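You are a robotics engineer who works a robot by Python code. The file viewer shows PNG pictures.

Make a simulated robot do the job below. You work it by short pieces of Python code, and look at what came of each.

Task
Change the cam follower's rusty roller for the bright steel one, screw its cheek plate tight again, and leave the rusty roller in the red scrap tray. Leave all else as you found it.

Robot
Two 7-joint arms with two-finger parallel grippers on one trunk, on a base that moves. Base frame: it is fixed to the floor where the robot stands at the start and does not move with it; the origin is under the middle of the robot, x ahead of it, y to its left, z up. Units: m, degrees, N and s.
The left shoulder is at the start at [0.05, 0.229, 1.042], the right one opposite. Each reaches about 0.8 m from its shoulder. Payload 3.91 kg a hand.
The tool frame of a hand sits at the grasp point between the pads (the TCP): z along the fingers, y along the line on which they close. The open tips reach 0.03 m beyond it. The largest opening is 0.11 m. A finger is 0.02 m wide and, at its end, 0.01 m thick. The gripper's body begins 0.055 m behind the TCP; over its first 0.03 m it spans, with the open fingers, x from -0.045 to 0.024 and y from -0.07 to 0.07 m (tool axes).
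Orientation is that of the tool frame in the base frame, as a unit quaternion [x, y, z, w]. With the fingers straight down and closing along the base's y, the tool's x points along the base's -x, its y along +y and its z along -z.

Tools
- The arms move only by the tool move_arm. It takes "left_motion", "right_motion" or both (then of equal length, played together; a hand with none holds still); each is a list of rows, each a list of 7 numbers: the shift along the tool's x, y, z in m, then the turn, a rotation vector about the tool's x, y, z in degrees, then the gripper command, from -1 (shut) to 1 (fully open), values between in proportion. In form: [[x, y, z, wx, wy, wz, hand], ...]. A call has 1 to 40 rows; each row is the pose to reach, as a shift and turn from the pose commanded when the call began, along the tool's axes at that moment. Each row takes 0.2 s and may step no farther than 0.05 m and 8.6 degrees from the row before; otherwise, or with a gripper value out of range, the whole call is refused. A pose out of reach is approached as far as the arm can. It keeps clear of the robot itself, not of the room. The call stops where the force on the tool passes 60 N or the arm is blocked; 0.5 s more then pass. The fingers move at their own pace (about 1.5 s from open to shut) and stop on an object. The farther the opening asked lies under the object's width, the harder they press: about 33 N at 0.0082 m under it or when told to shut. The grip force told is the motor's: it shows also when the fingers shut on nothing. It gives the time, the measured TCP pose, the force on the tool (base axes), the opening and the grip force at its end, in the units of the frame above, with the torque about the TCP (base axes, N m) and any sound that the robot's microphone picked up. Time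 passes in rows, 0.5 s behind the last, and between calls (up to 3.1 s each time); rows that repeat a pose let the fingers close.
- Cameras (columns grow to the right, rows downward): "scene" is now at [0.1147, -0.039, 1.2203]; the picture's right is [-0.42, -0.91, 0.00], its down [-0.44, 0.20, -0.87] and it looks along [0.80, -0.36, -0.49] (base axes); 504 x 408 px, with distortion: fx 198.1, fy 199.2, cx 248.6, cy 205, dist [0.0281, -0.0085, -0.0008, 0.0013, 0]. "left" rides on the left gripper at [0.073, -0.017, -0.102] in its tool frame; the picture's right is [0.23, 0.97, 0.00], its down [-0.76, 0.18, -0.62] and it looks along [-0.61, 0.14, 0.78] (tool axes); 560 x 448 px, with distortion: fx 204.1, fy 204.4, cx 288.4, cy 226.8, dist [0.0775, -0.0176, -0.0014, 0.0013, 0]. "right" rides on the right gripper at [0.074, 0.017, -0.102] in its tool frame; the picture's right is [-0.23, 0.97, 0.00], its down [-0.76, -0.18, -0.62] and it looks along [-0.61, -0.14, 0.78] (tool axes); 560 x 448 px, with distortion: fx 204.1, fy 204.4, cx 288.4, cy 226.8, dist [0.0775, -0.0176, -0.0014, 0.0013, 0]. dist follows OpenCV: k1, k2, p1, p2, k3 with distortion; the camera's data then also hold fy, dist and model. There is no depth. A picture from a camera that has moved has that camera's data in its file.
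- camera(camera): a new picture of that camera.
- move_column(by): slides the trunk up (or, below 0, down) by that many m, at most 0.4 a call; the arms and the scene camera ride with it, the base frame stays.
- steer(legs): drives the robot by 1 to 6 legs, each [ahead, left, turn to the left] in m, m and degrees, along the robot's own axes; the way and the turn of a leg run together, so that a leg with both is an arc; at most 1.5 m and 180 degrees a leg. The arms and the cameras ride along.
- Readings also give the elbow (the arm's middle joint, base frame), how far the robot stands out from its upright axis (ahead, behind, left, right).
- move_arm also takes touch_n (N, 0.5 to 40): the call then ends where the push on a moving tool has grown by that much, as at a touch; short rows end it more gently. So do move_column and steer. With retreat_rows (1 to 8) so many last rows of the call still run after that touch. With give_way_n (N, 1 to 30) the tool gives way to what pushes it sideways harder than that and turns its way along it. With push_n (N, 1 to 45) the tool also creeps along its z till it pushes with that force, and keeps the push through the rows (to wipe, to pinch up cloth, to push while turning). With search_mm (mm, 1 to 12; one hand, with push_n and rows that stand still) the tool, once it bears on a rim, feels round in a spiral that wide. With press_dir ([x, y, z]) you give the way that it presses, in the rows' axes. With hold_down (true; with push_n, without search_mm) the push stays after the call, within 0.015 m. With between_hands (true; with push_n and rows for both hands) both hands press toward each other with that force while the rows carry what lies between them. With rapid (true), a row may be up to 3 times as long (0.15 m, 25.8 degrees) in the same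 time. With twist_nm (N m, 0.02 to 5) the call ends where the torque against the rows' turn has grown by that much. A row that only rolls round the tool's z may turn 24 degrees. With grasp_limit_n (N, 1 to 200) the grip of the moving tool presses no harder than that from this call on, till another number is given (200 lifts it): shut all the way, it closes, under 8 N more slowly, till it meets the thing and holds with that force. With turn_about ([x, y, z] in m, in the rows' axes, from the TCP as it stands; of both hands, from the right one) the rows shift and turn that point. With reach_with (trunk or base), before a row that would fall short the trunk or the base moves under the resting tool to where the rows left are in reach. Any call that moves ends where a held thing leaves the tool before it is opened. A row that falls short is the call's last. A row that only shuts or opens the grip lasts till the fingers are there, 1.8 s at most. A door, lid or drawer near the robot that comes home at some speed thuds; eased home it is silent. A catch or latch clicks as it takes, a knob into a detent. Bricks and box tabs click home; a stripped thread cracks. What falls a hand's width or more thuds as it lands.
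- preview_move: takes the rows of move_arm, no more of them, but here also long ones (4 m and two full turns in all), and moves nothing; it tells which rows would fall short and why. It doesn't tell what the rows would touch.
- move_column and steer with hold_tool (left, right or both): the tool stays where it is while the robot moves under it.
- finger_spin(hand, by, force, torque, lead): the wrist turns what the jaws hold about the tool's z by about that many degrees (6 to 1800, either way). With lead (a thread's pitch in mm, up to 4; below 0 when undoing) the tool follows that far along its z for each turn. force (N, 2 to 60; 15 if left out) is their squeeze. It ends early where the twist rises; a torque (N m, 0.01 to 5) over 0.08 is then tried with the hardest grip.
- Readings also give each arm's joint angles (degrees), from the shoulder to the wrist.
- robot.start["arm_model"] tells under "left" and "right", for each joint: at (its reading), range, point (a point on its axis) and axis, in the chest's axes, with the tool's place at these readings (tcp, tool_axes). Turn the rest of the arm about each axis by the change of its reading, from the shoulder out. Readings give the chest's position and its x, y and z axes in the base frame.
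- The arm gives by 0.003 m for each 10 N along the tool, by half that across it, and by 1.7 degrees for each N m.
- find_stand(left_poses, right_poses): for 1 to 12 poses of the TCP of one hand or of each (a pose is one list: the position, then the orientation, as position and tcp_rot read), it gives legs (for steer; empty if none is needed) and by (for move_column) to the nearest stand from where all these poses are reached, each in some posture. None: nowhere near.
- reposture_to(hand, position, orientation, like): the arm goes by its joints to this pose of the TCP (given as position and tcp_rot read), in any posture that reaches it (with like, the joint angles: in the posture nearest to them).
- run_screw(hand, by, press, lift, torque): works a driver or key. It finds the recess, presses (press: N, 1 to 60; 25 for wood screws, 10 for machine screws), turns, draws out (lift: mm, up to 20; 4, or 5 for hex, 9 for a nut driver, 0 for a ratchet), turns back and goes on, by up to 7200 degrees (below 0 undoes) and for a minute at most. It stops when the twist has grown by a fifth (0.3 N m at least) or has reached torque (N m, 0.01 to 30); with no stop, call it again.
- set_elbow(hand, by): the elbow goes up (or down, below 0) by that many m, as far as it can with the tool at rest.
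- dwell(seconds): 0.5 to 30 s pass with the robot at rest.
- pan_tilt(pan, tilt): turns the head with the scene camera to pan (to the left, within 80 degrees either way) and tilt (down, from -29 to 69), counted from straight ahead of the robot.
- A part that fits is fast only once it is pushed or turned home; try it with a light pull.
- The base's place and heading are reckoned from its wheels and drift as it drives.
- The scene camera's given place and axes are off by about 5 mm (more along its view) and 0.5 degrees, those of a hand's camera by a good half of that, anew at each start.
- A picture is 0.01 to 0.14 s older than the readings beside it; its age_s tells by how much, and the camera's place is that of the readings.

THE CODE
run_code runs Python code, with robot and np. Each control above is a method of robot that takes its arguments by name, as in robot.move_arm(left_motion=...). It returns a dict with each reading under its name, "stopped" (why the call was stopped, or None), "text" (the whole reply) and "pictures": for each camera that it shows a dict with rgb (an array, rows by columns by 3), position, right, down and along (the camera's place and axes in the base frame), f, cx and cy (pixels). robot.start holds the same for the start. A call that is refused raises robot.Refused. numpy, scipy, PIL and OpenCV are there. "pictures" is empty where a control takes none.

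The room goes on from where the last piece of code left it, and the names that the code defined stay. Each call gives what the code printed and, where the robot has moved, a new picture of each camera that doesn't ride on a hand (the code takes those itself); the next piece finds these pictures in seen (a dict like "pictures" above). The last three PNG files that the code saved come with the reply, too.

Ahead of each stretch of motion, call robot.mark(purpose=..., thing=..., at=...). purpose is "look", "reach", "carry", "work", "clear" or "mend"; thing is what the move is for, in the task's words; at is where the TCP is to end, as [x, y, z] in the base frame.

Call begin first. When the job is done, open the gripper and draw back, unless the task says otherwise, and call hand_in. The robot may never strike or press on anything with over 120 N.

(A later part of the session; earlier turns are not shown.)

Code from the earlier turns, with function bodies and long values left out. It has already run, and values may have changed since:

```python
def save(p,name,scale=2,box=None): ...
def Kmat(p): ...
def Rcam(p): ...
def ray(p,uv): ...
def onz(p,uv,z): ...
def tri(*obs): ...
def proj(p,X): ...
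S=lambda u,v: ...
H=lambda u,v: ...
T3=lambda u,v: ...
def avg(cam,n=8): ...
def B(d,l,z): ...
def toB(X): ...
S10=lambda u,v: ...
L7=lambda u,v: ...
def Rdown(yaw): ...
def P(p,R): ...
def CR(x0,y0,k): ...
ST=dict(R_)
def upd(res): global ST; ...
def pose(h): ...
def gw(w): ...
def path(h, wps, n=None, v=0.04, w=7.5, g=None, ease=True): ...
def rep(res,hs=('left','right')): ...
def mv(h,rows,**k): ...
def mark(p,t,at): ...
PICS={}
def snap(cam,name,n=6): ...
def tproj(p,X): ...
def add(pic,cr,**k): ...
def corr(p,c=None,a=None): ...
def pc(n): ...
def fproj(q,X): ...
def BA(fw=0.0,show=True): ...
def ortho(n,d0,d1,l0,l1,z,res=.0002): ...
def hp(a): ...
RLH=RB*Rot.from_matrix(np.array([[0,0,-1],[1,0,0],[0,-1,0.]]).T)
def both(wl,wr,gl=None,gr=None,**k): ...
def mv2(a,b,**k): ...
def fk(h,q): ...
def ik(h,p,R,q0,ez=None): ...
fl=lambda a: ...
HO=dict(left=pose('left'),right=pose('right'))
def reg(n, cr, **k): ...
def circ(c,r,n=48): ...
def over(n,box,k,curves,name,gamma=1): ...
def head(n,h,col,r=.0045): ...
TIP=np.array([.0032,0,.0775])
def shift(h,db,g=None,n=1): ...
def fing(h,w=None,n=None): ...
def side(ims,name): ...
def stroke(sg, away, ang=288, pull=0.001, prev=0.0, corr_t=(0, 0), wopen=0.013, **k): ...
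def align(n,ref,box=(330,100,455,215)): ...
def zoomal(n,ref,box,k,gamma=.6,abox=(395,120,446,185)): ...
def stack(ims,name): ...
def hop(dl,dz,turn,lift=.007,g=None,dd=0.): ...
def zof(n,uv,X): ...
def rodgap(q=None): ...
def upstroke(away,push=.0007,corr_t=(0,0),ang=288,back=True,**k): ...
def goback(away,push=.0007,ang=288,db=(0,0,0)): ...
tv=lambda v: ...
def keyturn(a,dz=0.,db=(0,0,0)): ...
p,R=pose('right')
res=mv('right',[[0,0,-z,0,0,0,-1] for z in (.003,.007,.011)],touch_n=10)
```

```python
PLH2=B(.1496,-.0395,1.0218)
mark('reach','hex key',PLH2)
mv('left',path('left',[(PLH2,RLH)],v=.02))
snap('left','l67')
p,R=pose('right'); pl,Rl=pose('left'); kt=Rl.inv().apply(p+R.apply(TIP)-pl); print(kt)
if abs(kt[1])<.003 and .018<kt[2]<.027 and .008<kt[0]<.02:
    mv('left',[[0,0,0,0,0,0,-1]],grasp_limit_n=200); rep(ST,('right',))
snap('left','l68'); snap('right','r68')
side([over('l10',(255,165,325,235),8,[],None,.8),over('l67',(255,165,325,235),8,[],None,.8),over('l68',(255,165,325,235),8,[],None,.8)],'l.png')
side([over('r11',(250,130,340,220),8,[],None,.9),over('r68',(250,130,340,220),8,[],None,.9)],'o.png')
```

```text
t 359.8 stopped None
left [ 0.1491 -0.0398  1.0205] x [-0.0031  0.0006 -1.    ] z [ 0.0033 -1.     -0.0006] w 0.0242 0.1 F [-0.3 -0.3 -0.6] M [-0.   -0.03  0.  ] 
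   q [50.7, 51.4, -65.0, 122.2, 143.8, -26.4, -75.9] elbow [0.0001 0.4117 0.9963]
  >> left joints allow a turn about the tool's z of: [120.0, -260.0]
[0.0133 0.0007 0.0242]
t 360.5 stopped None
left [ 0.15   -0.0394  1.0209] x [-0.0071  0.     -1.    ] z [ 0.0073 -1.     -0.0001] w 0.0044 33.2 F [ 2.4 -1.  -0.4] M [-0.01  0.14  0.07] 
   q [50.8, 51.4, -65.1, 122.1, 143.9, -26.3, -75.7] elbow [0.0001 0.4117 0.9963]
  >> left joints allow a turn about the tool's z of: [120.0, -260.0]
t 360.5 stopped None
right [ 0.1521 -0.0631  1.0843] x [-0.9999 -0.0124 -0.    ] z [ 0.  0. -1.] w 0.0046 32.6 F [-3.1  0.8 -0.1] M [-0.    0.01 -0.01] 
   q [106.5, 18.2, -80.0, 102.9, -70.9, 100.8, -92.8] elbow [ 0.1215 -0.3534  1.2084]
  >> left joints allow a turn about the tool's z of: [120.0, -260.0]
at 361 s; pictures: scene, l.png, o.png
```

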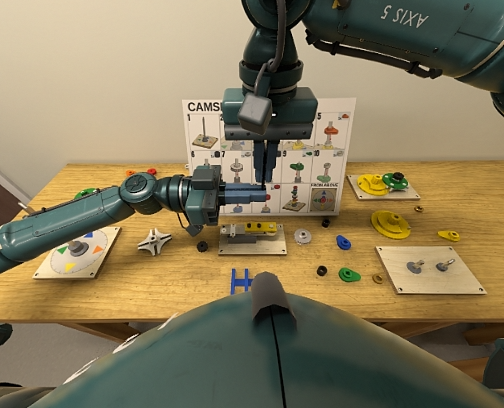

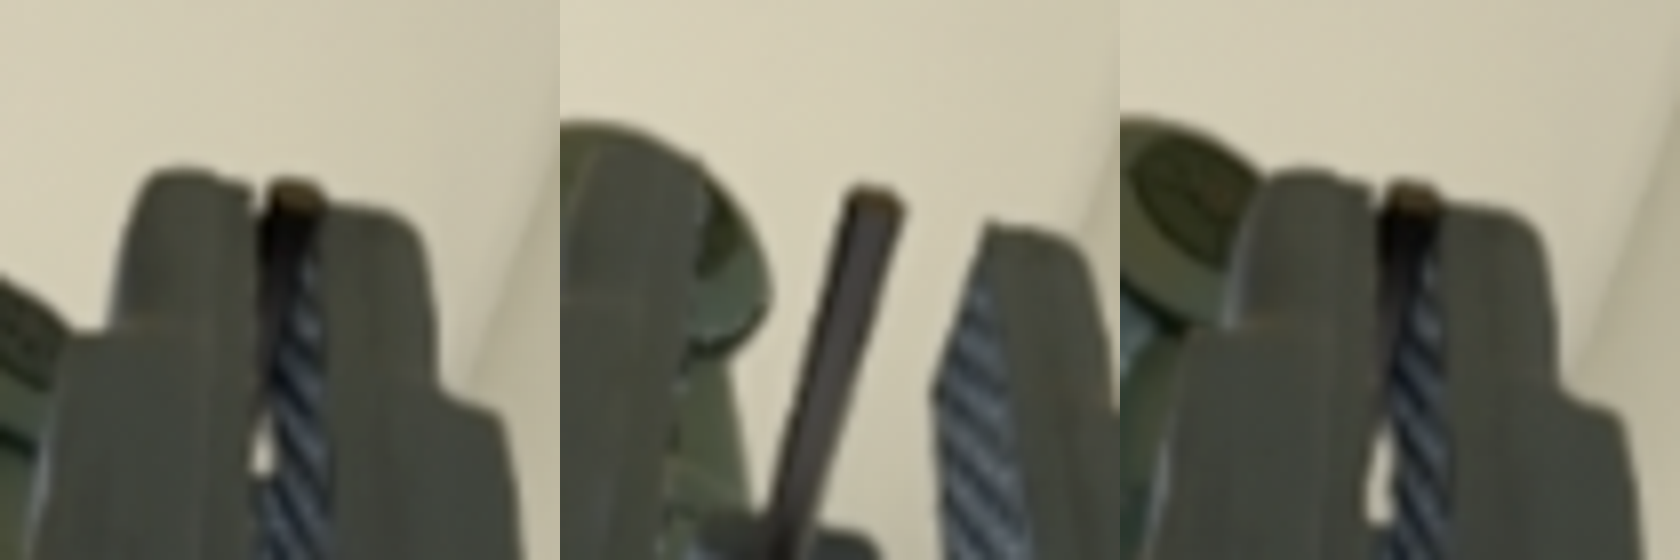

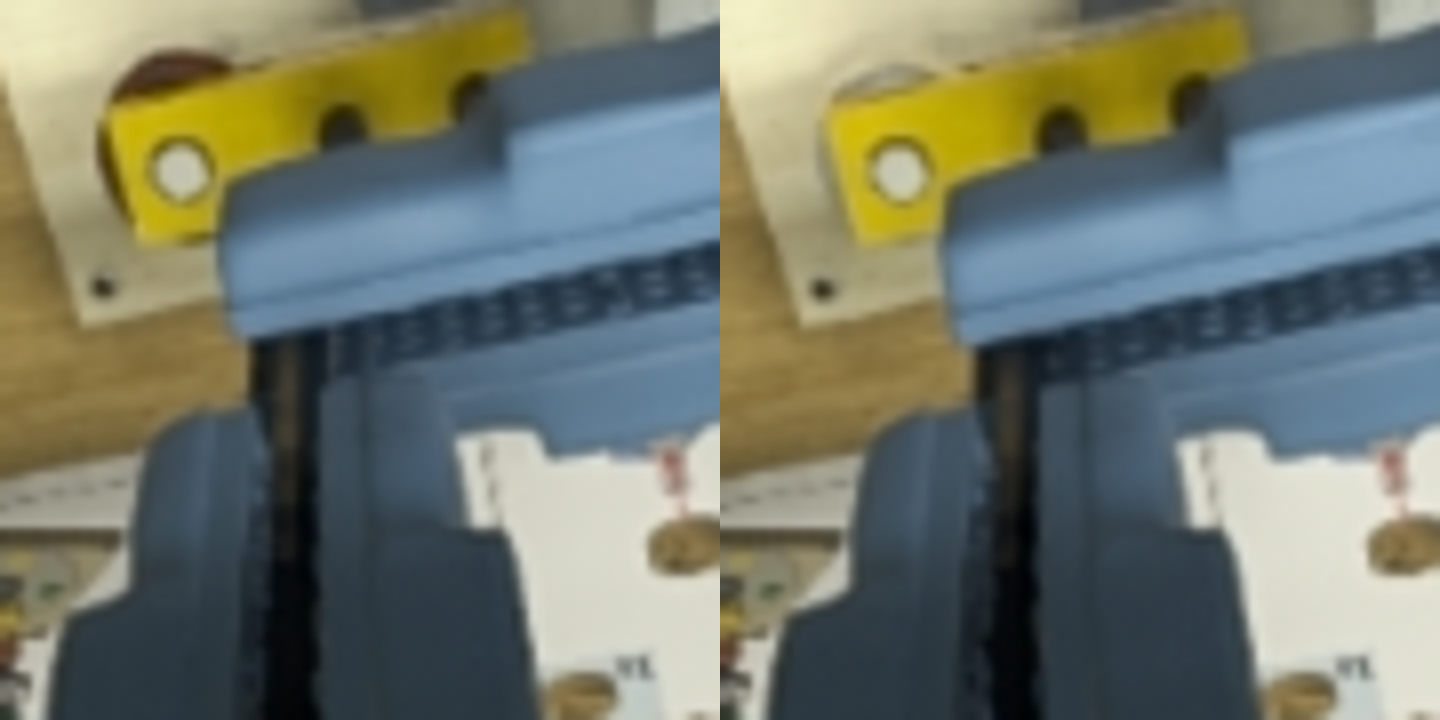

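```python
RHOME=B(.11,-.33,1.15)
mark('clear','hex key',RHOME)
rows=[[0,0,0,0,0,0,gw(.03)]]+path('right',[(B(.153,-.063,1.14),Rdown(1)),(B(.148,-.11,1.168),Rdown(1)),(RHOME,Rdown(0))],g=gw(.06))
t=robot.preview_move(right_motion=rows)['text']; print(t)
if t.startswith('every'):
    mv('right',rows)
    KEYP=B(.0470,.0198,.8546)
    rows=path('left',[(KEYP+[0,0,.08],Rdown(-90))])
    t=robot.preview_move(left_motion=rows)['text']; print(t)
    if t.startswith('every'):
        mark('carry','hex key',KEYP)
        mv('left',rows); print(rodgap())
        q,e=ik('left',KEYP,Rdown(-90),np.array(ST['left_joint angles'])); print(toB(fk('left',q)[2][3]),rodgap(q))
        snap('scene','s69'); snap('right','r69')
        side([over('s7',(190,200,300,310),6,[],None,.9),over('s69',(190,200,300,310),6,[],None,.9)],'o.png'); save(PICS['r69'],'r.png',2)
```

```text
every row is in reach
t 363.7 stopped None
right [ 0.1108 -0.3295  1.1493] x [-1.     -0.0084 -0.002 ] z [ 0.002   0.0003 -1.    ] w 0.0592 0.0 F [-1.1 -0.5 -0.2] M [-0.01  0.02  0.01] 
   q [126.3, 65.2, -87.4, 116.5, -58.8, 113.7, -121.9] elbow [-0.0466 -0.55    1.2095]
  >> right joints allow a turn about the tool's z of: [300.0, -50.0]
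every row is in reach
t 366.9 stopped None
left [0.0471 0.0209 0.9345] x [-0.0004  1.      0.002 ] z [ 0.004  0.002 -1.   ] w 0.0044 32.3 F [-0.1 -0.3 -0.5] M [-0.01  0.01  0.  ] 
   q [113.6, 25.0, -109.8, 136.1, 98.5, -68.6, 15.7] elbow [0.1019 0.2959 1.2323]
  >> left joints allow a turn about the tool's z of: [190.0, -160.0]
0.2525892789717242
[0.1242 0.2773 1.1793] 0.21195177063121903
at 367 s; pictures: scene, o.png, r.png
```

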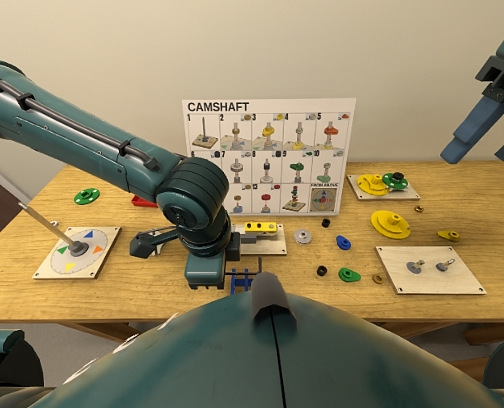

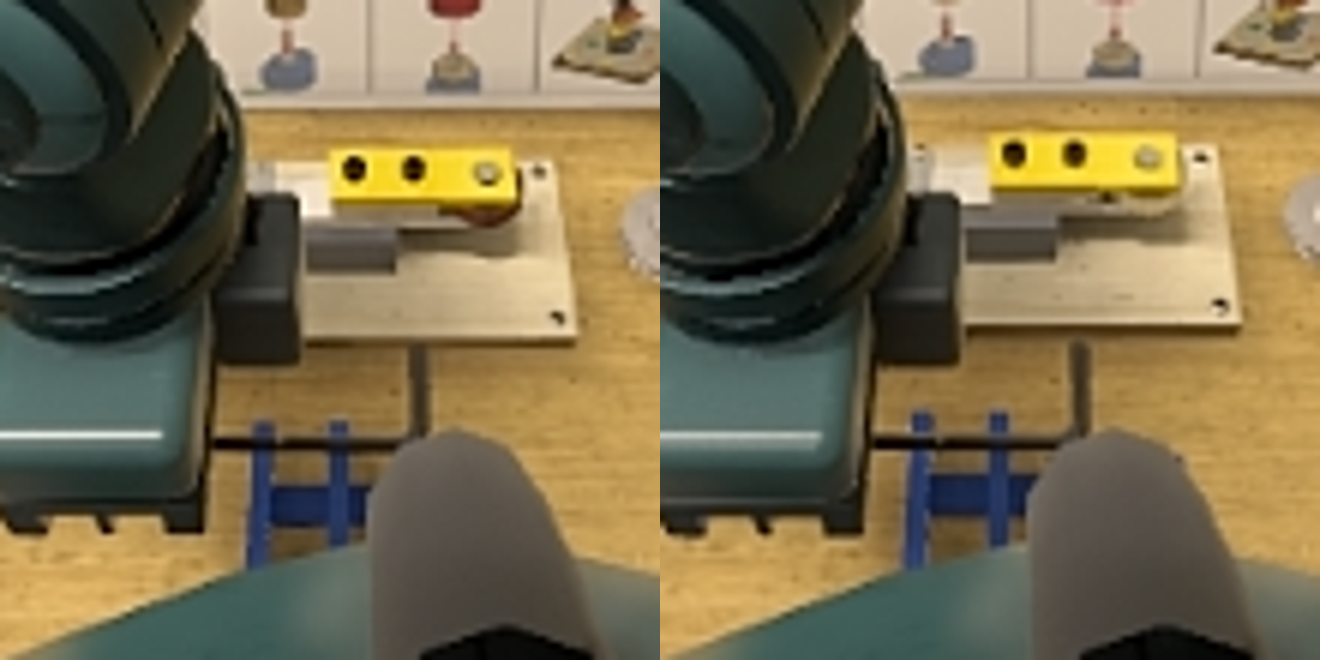

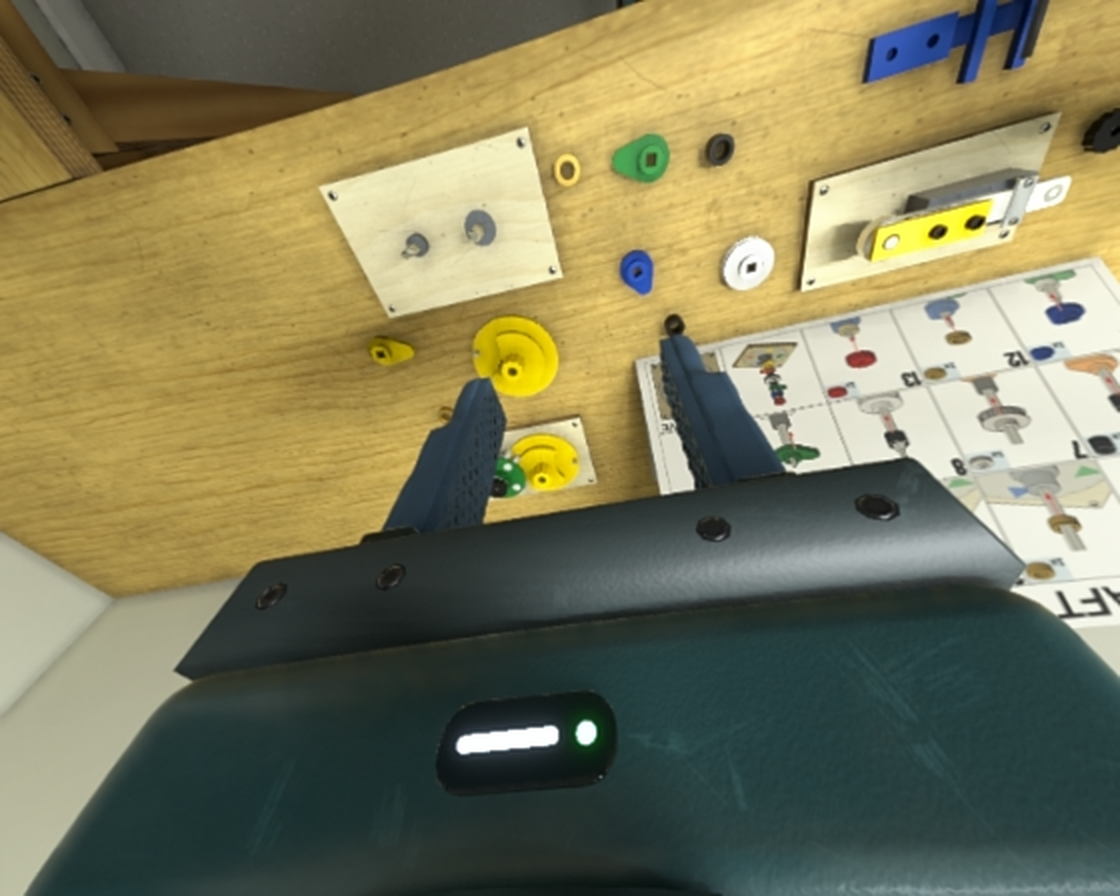

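```python
mv('left',path('left',[(KEYP+[0,0,.008],Rdown(-90))],v=.025))
p,R=pose('left'); e=toB(KEYP)-toB(p)
res=mv('left',shift('left',[e[0]*.6,e[1]*.6,e[2]-.0025],n=6),touch_n=2.5)
mark('clear','hex key',B(.07,.12,1.1))
mv('left',[[0,0,0,0,0,0,gw(.022)]])
snap('left','l70'); snap('right','r70')
side([over('l5',(235,150,345,275),6,[],None,.7),over('l70',(235,150,345,275),6,[],None,.7)],'o.png'); over('r70',(410,0,560,70),8,[],'r.png',.8)
```

```text
t 368.3 stopped None
left [0.0468 0.0182 0.8619] x [-0.0004  1.      0.0008] z [-0.0044  0.0008 -1.    ] w 0.0044 33.3 F [-0.4 -0.2 -0.4] M [-0.01  0.01  0.02] 
   q [105.2, 20.9, -119.1, 133.8, 84.5, -63.2, 20.3] elbow [0.1222 0.2749 1.1898]
  >> left joints allow a turn about the tool's z of: [190.0, -150.0]
t 370.1 stopped stopped in row 6 (left hand): the force on the tool changed by as much as was asked; the commanded pose now lies on the row's line, as far along as the tool got
left [0.0459 0.0173 0.8543] x [-0.0004  1.      0.0008] z [-0.0044  0.0008 -1.    ] w 0.0044 32.9 F [-0.3 -0.2  0.1] M [-0.   -0.02  0.01] 
   q [104.2, 20.7, -120.0, 133.6, 82.8, -62.8, 20.8] elbow [0.1231 0.2741 1.1833]
  >> left joints allow a turn about the tool's z of: [190.0, -150.0]
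  >> stopped in row 6 (left hand): the force on the tool changed by as much as was asked; the commanded pose now lies on the row's line, as far along as the tool got
t 370.6 stopped None
left [0.0459 0.0173 0.8543] x [0.0012 1.     0.0008] z [-0.0044  0.0008 -1.    ] w 0.0226 0.1 F [ 0.2 -0.   0. ] M [ 0.01  0.02 -0.03] 
   q [104.2, 20.7, -120.0, 133.6, 82.8, -62.8, 20.8] elbow [0.1231 0.2741 1.1833]
  >> left joints allow a turn about the tool's z of: [190.0, -150.0]
at 371 s; pictures: scene, o.png, r.png
```

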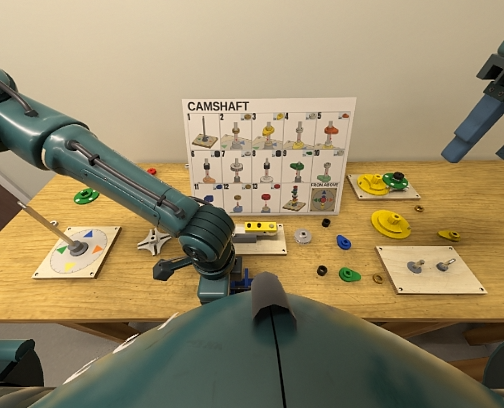

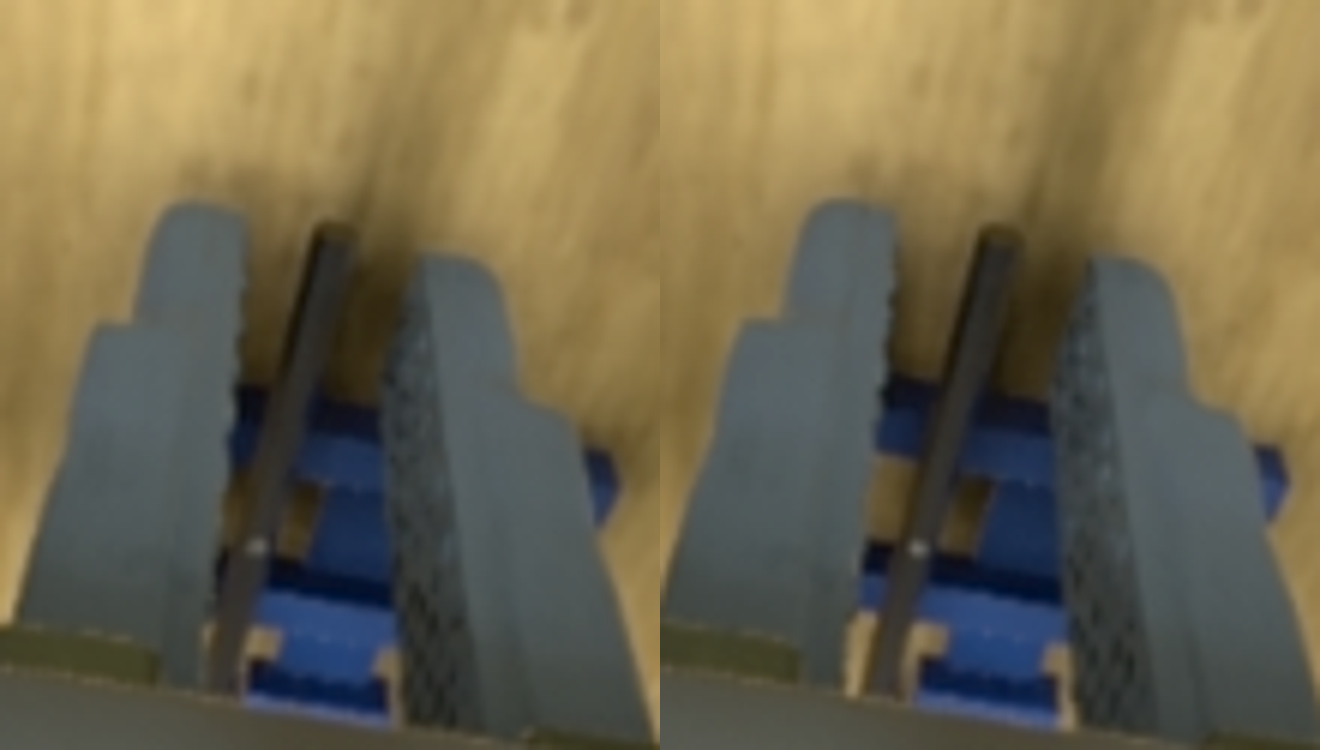

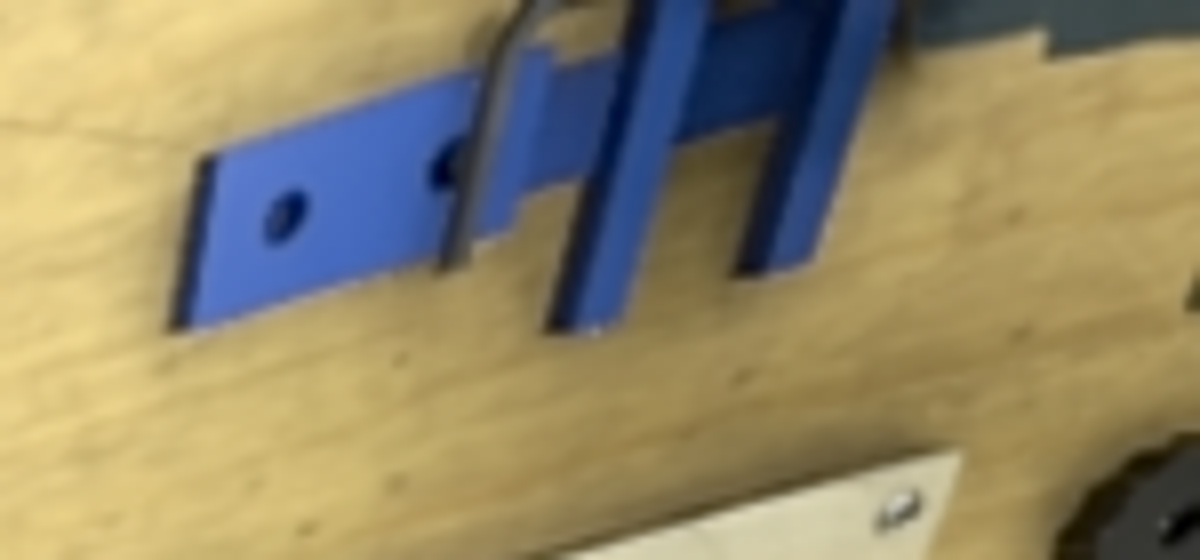

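```python
LHOME=B(.11,.12,1.12)
mark('clear','hex key',LHOME)
p,R=pose('left')
rows=path('left',[(p+[0,0,.05],Rdown(-90)),(LHOME,Rdown(-60))])
for r_ in rows[2:]: r_[6]=gw(.06)
t=robot.preview_move(left_motion=rows)['text']; print(t)
if t.startswith('every'): mv('left',rows)
snap('scene','s71'); snap('left','l71'); snap('right','r71')
stack([over('s2',(0,130,504,300),3,[],None),over('s71',(0,150,504,320),3,[],None)],'o.png')
save(PICS['l71'],'l.png',2.5); over('r71',(390,50,550,160),8,[],'r.png')
```

```text
every row is in reach
t 373.0 stopped None
left [0.1114 0.1224 1.1202] x [-0.4976  0.8674 -0.0021] z [-0.0041 -0.0048 -1.    ] w 0.0603 0.1 F [-0.2  0.8  0.5] M [-0.01 -0.    0.03] 
   q [133.0, 48.2, -100.0, 120.0, 126.0, -95.4, 10.8] elbow [-0.0018  0.4008  1.2709]
  >> left joints allow a turn about the tool's z of: [190.0, -180.0]
at 373 s; pictures: scene, o.png, l.png, r.png
```

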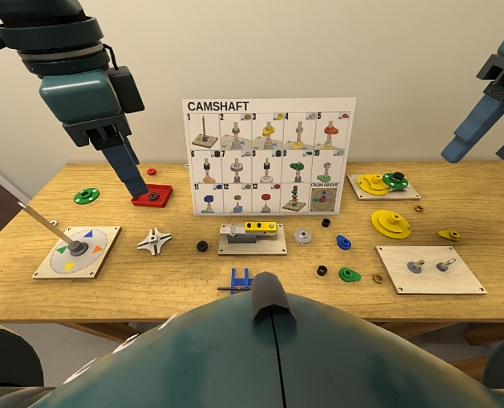

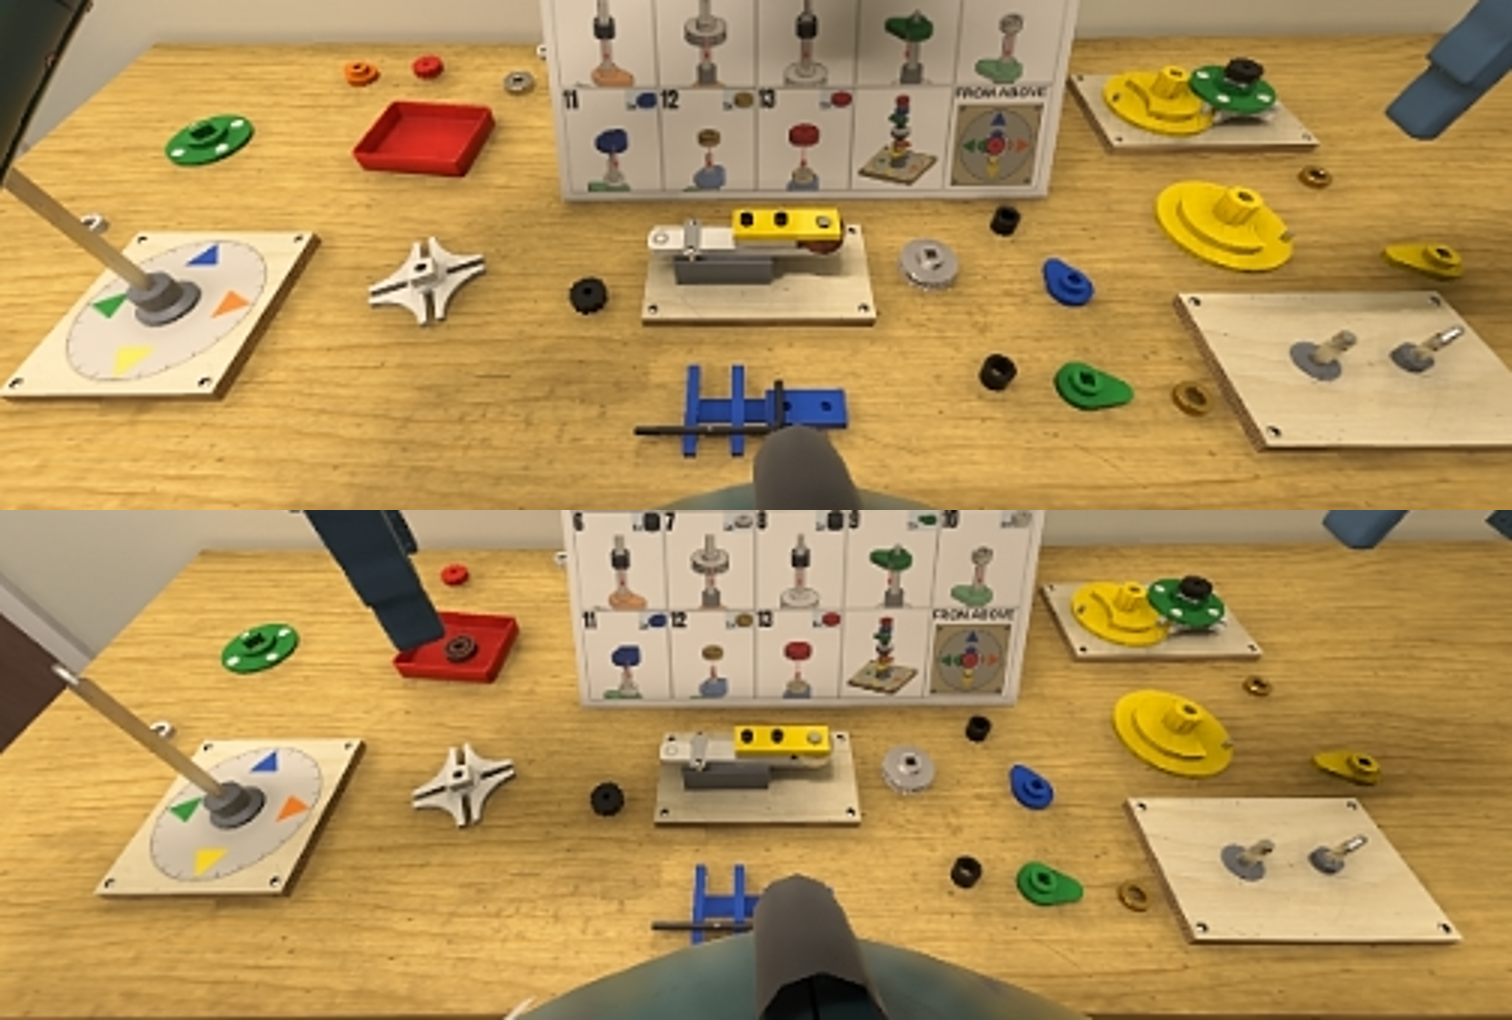

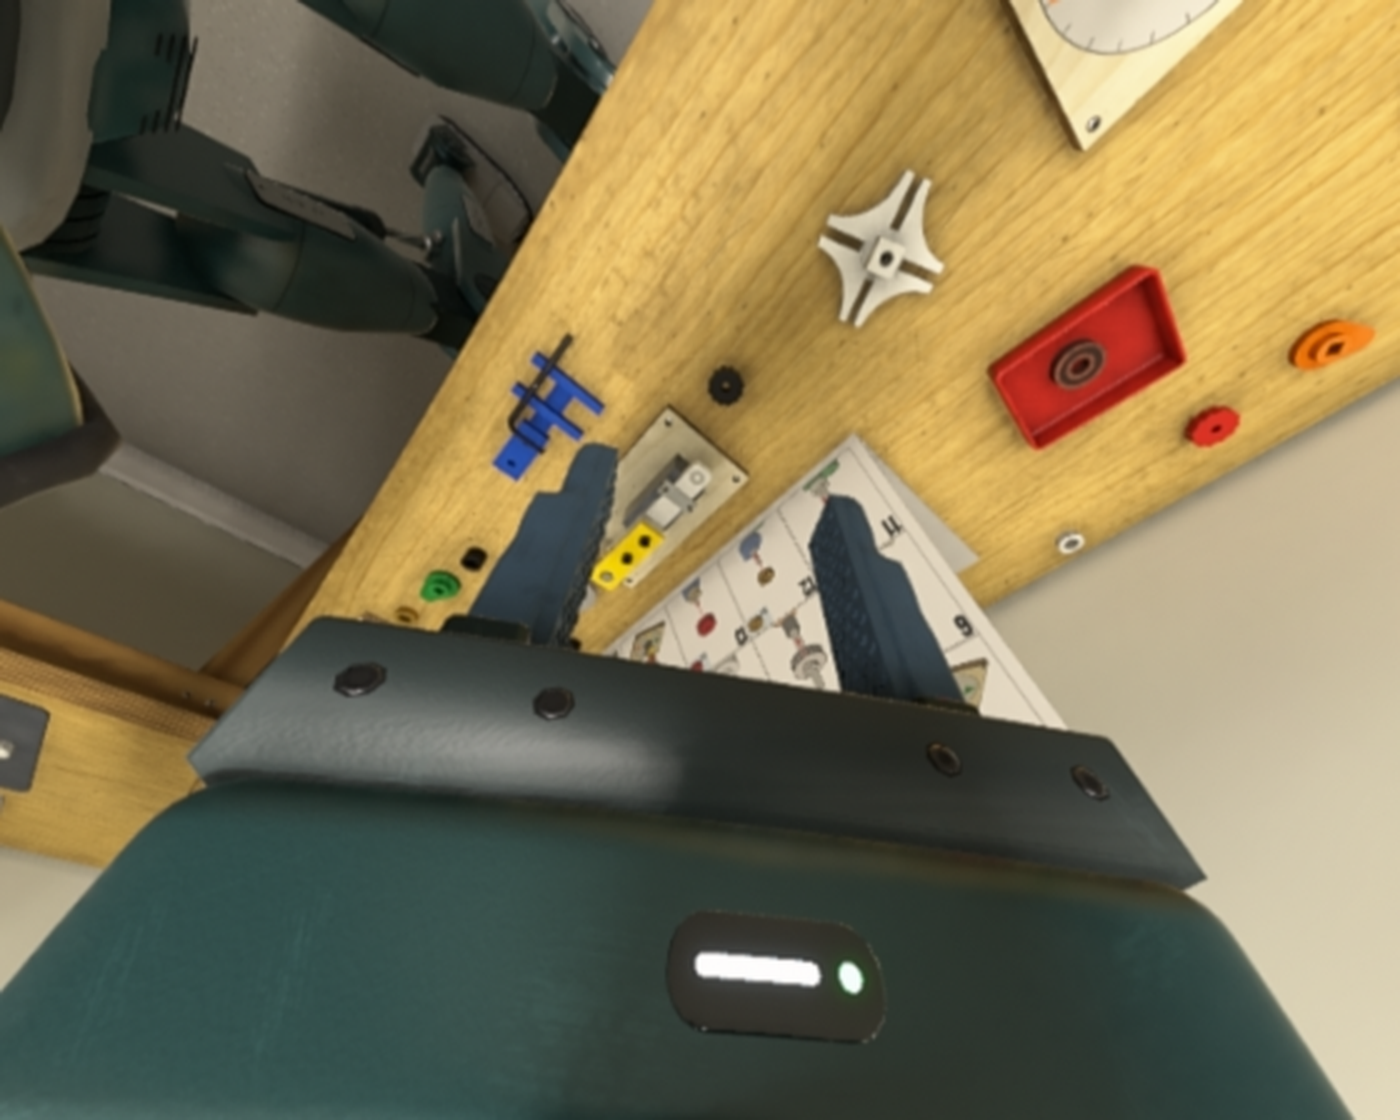

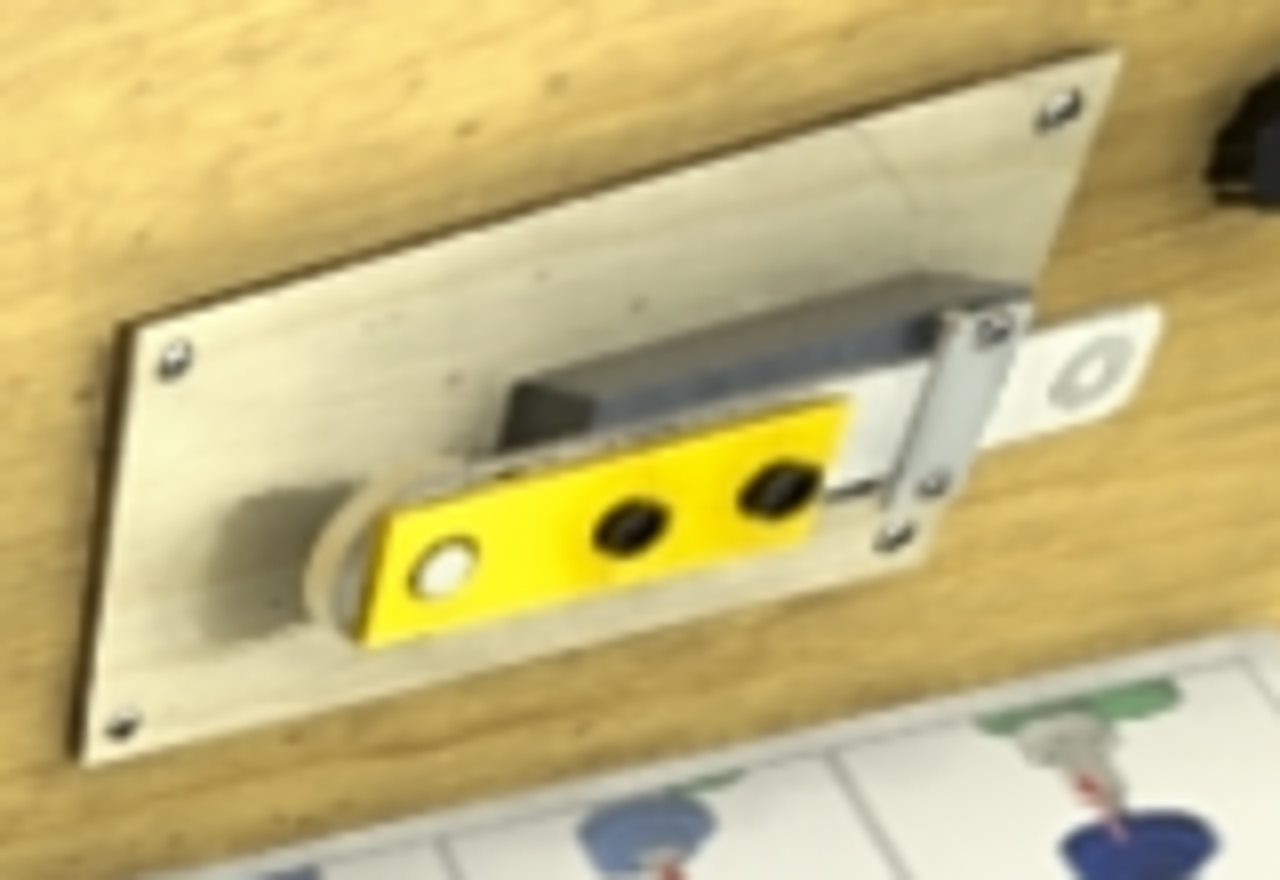

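Request:
hand_in()

```text
Handed in.
```

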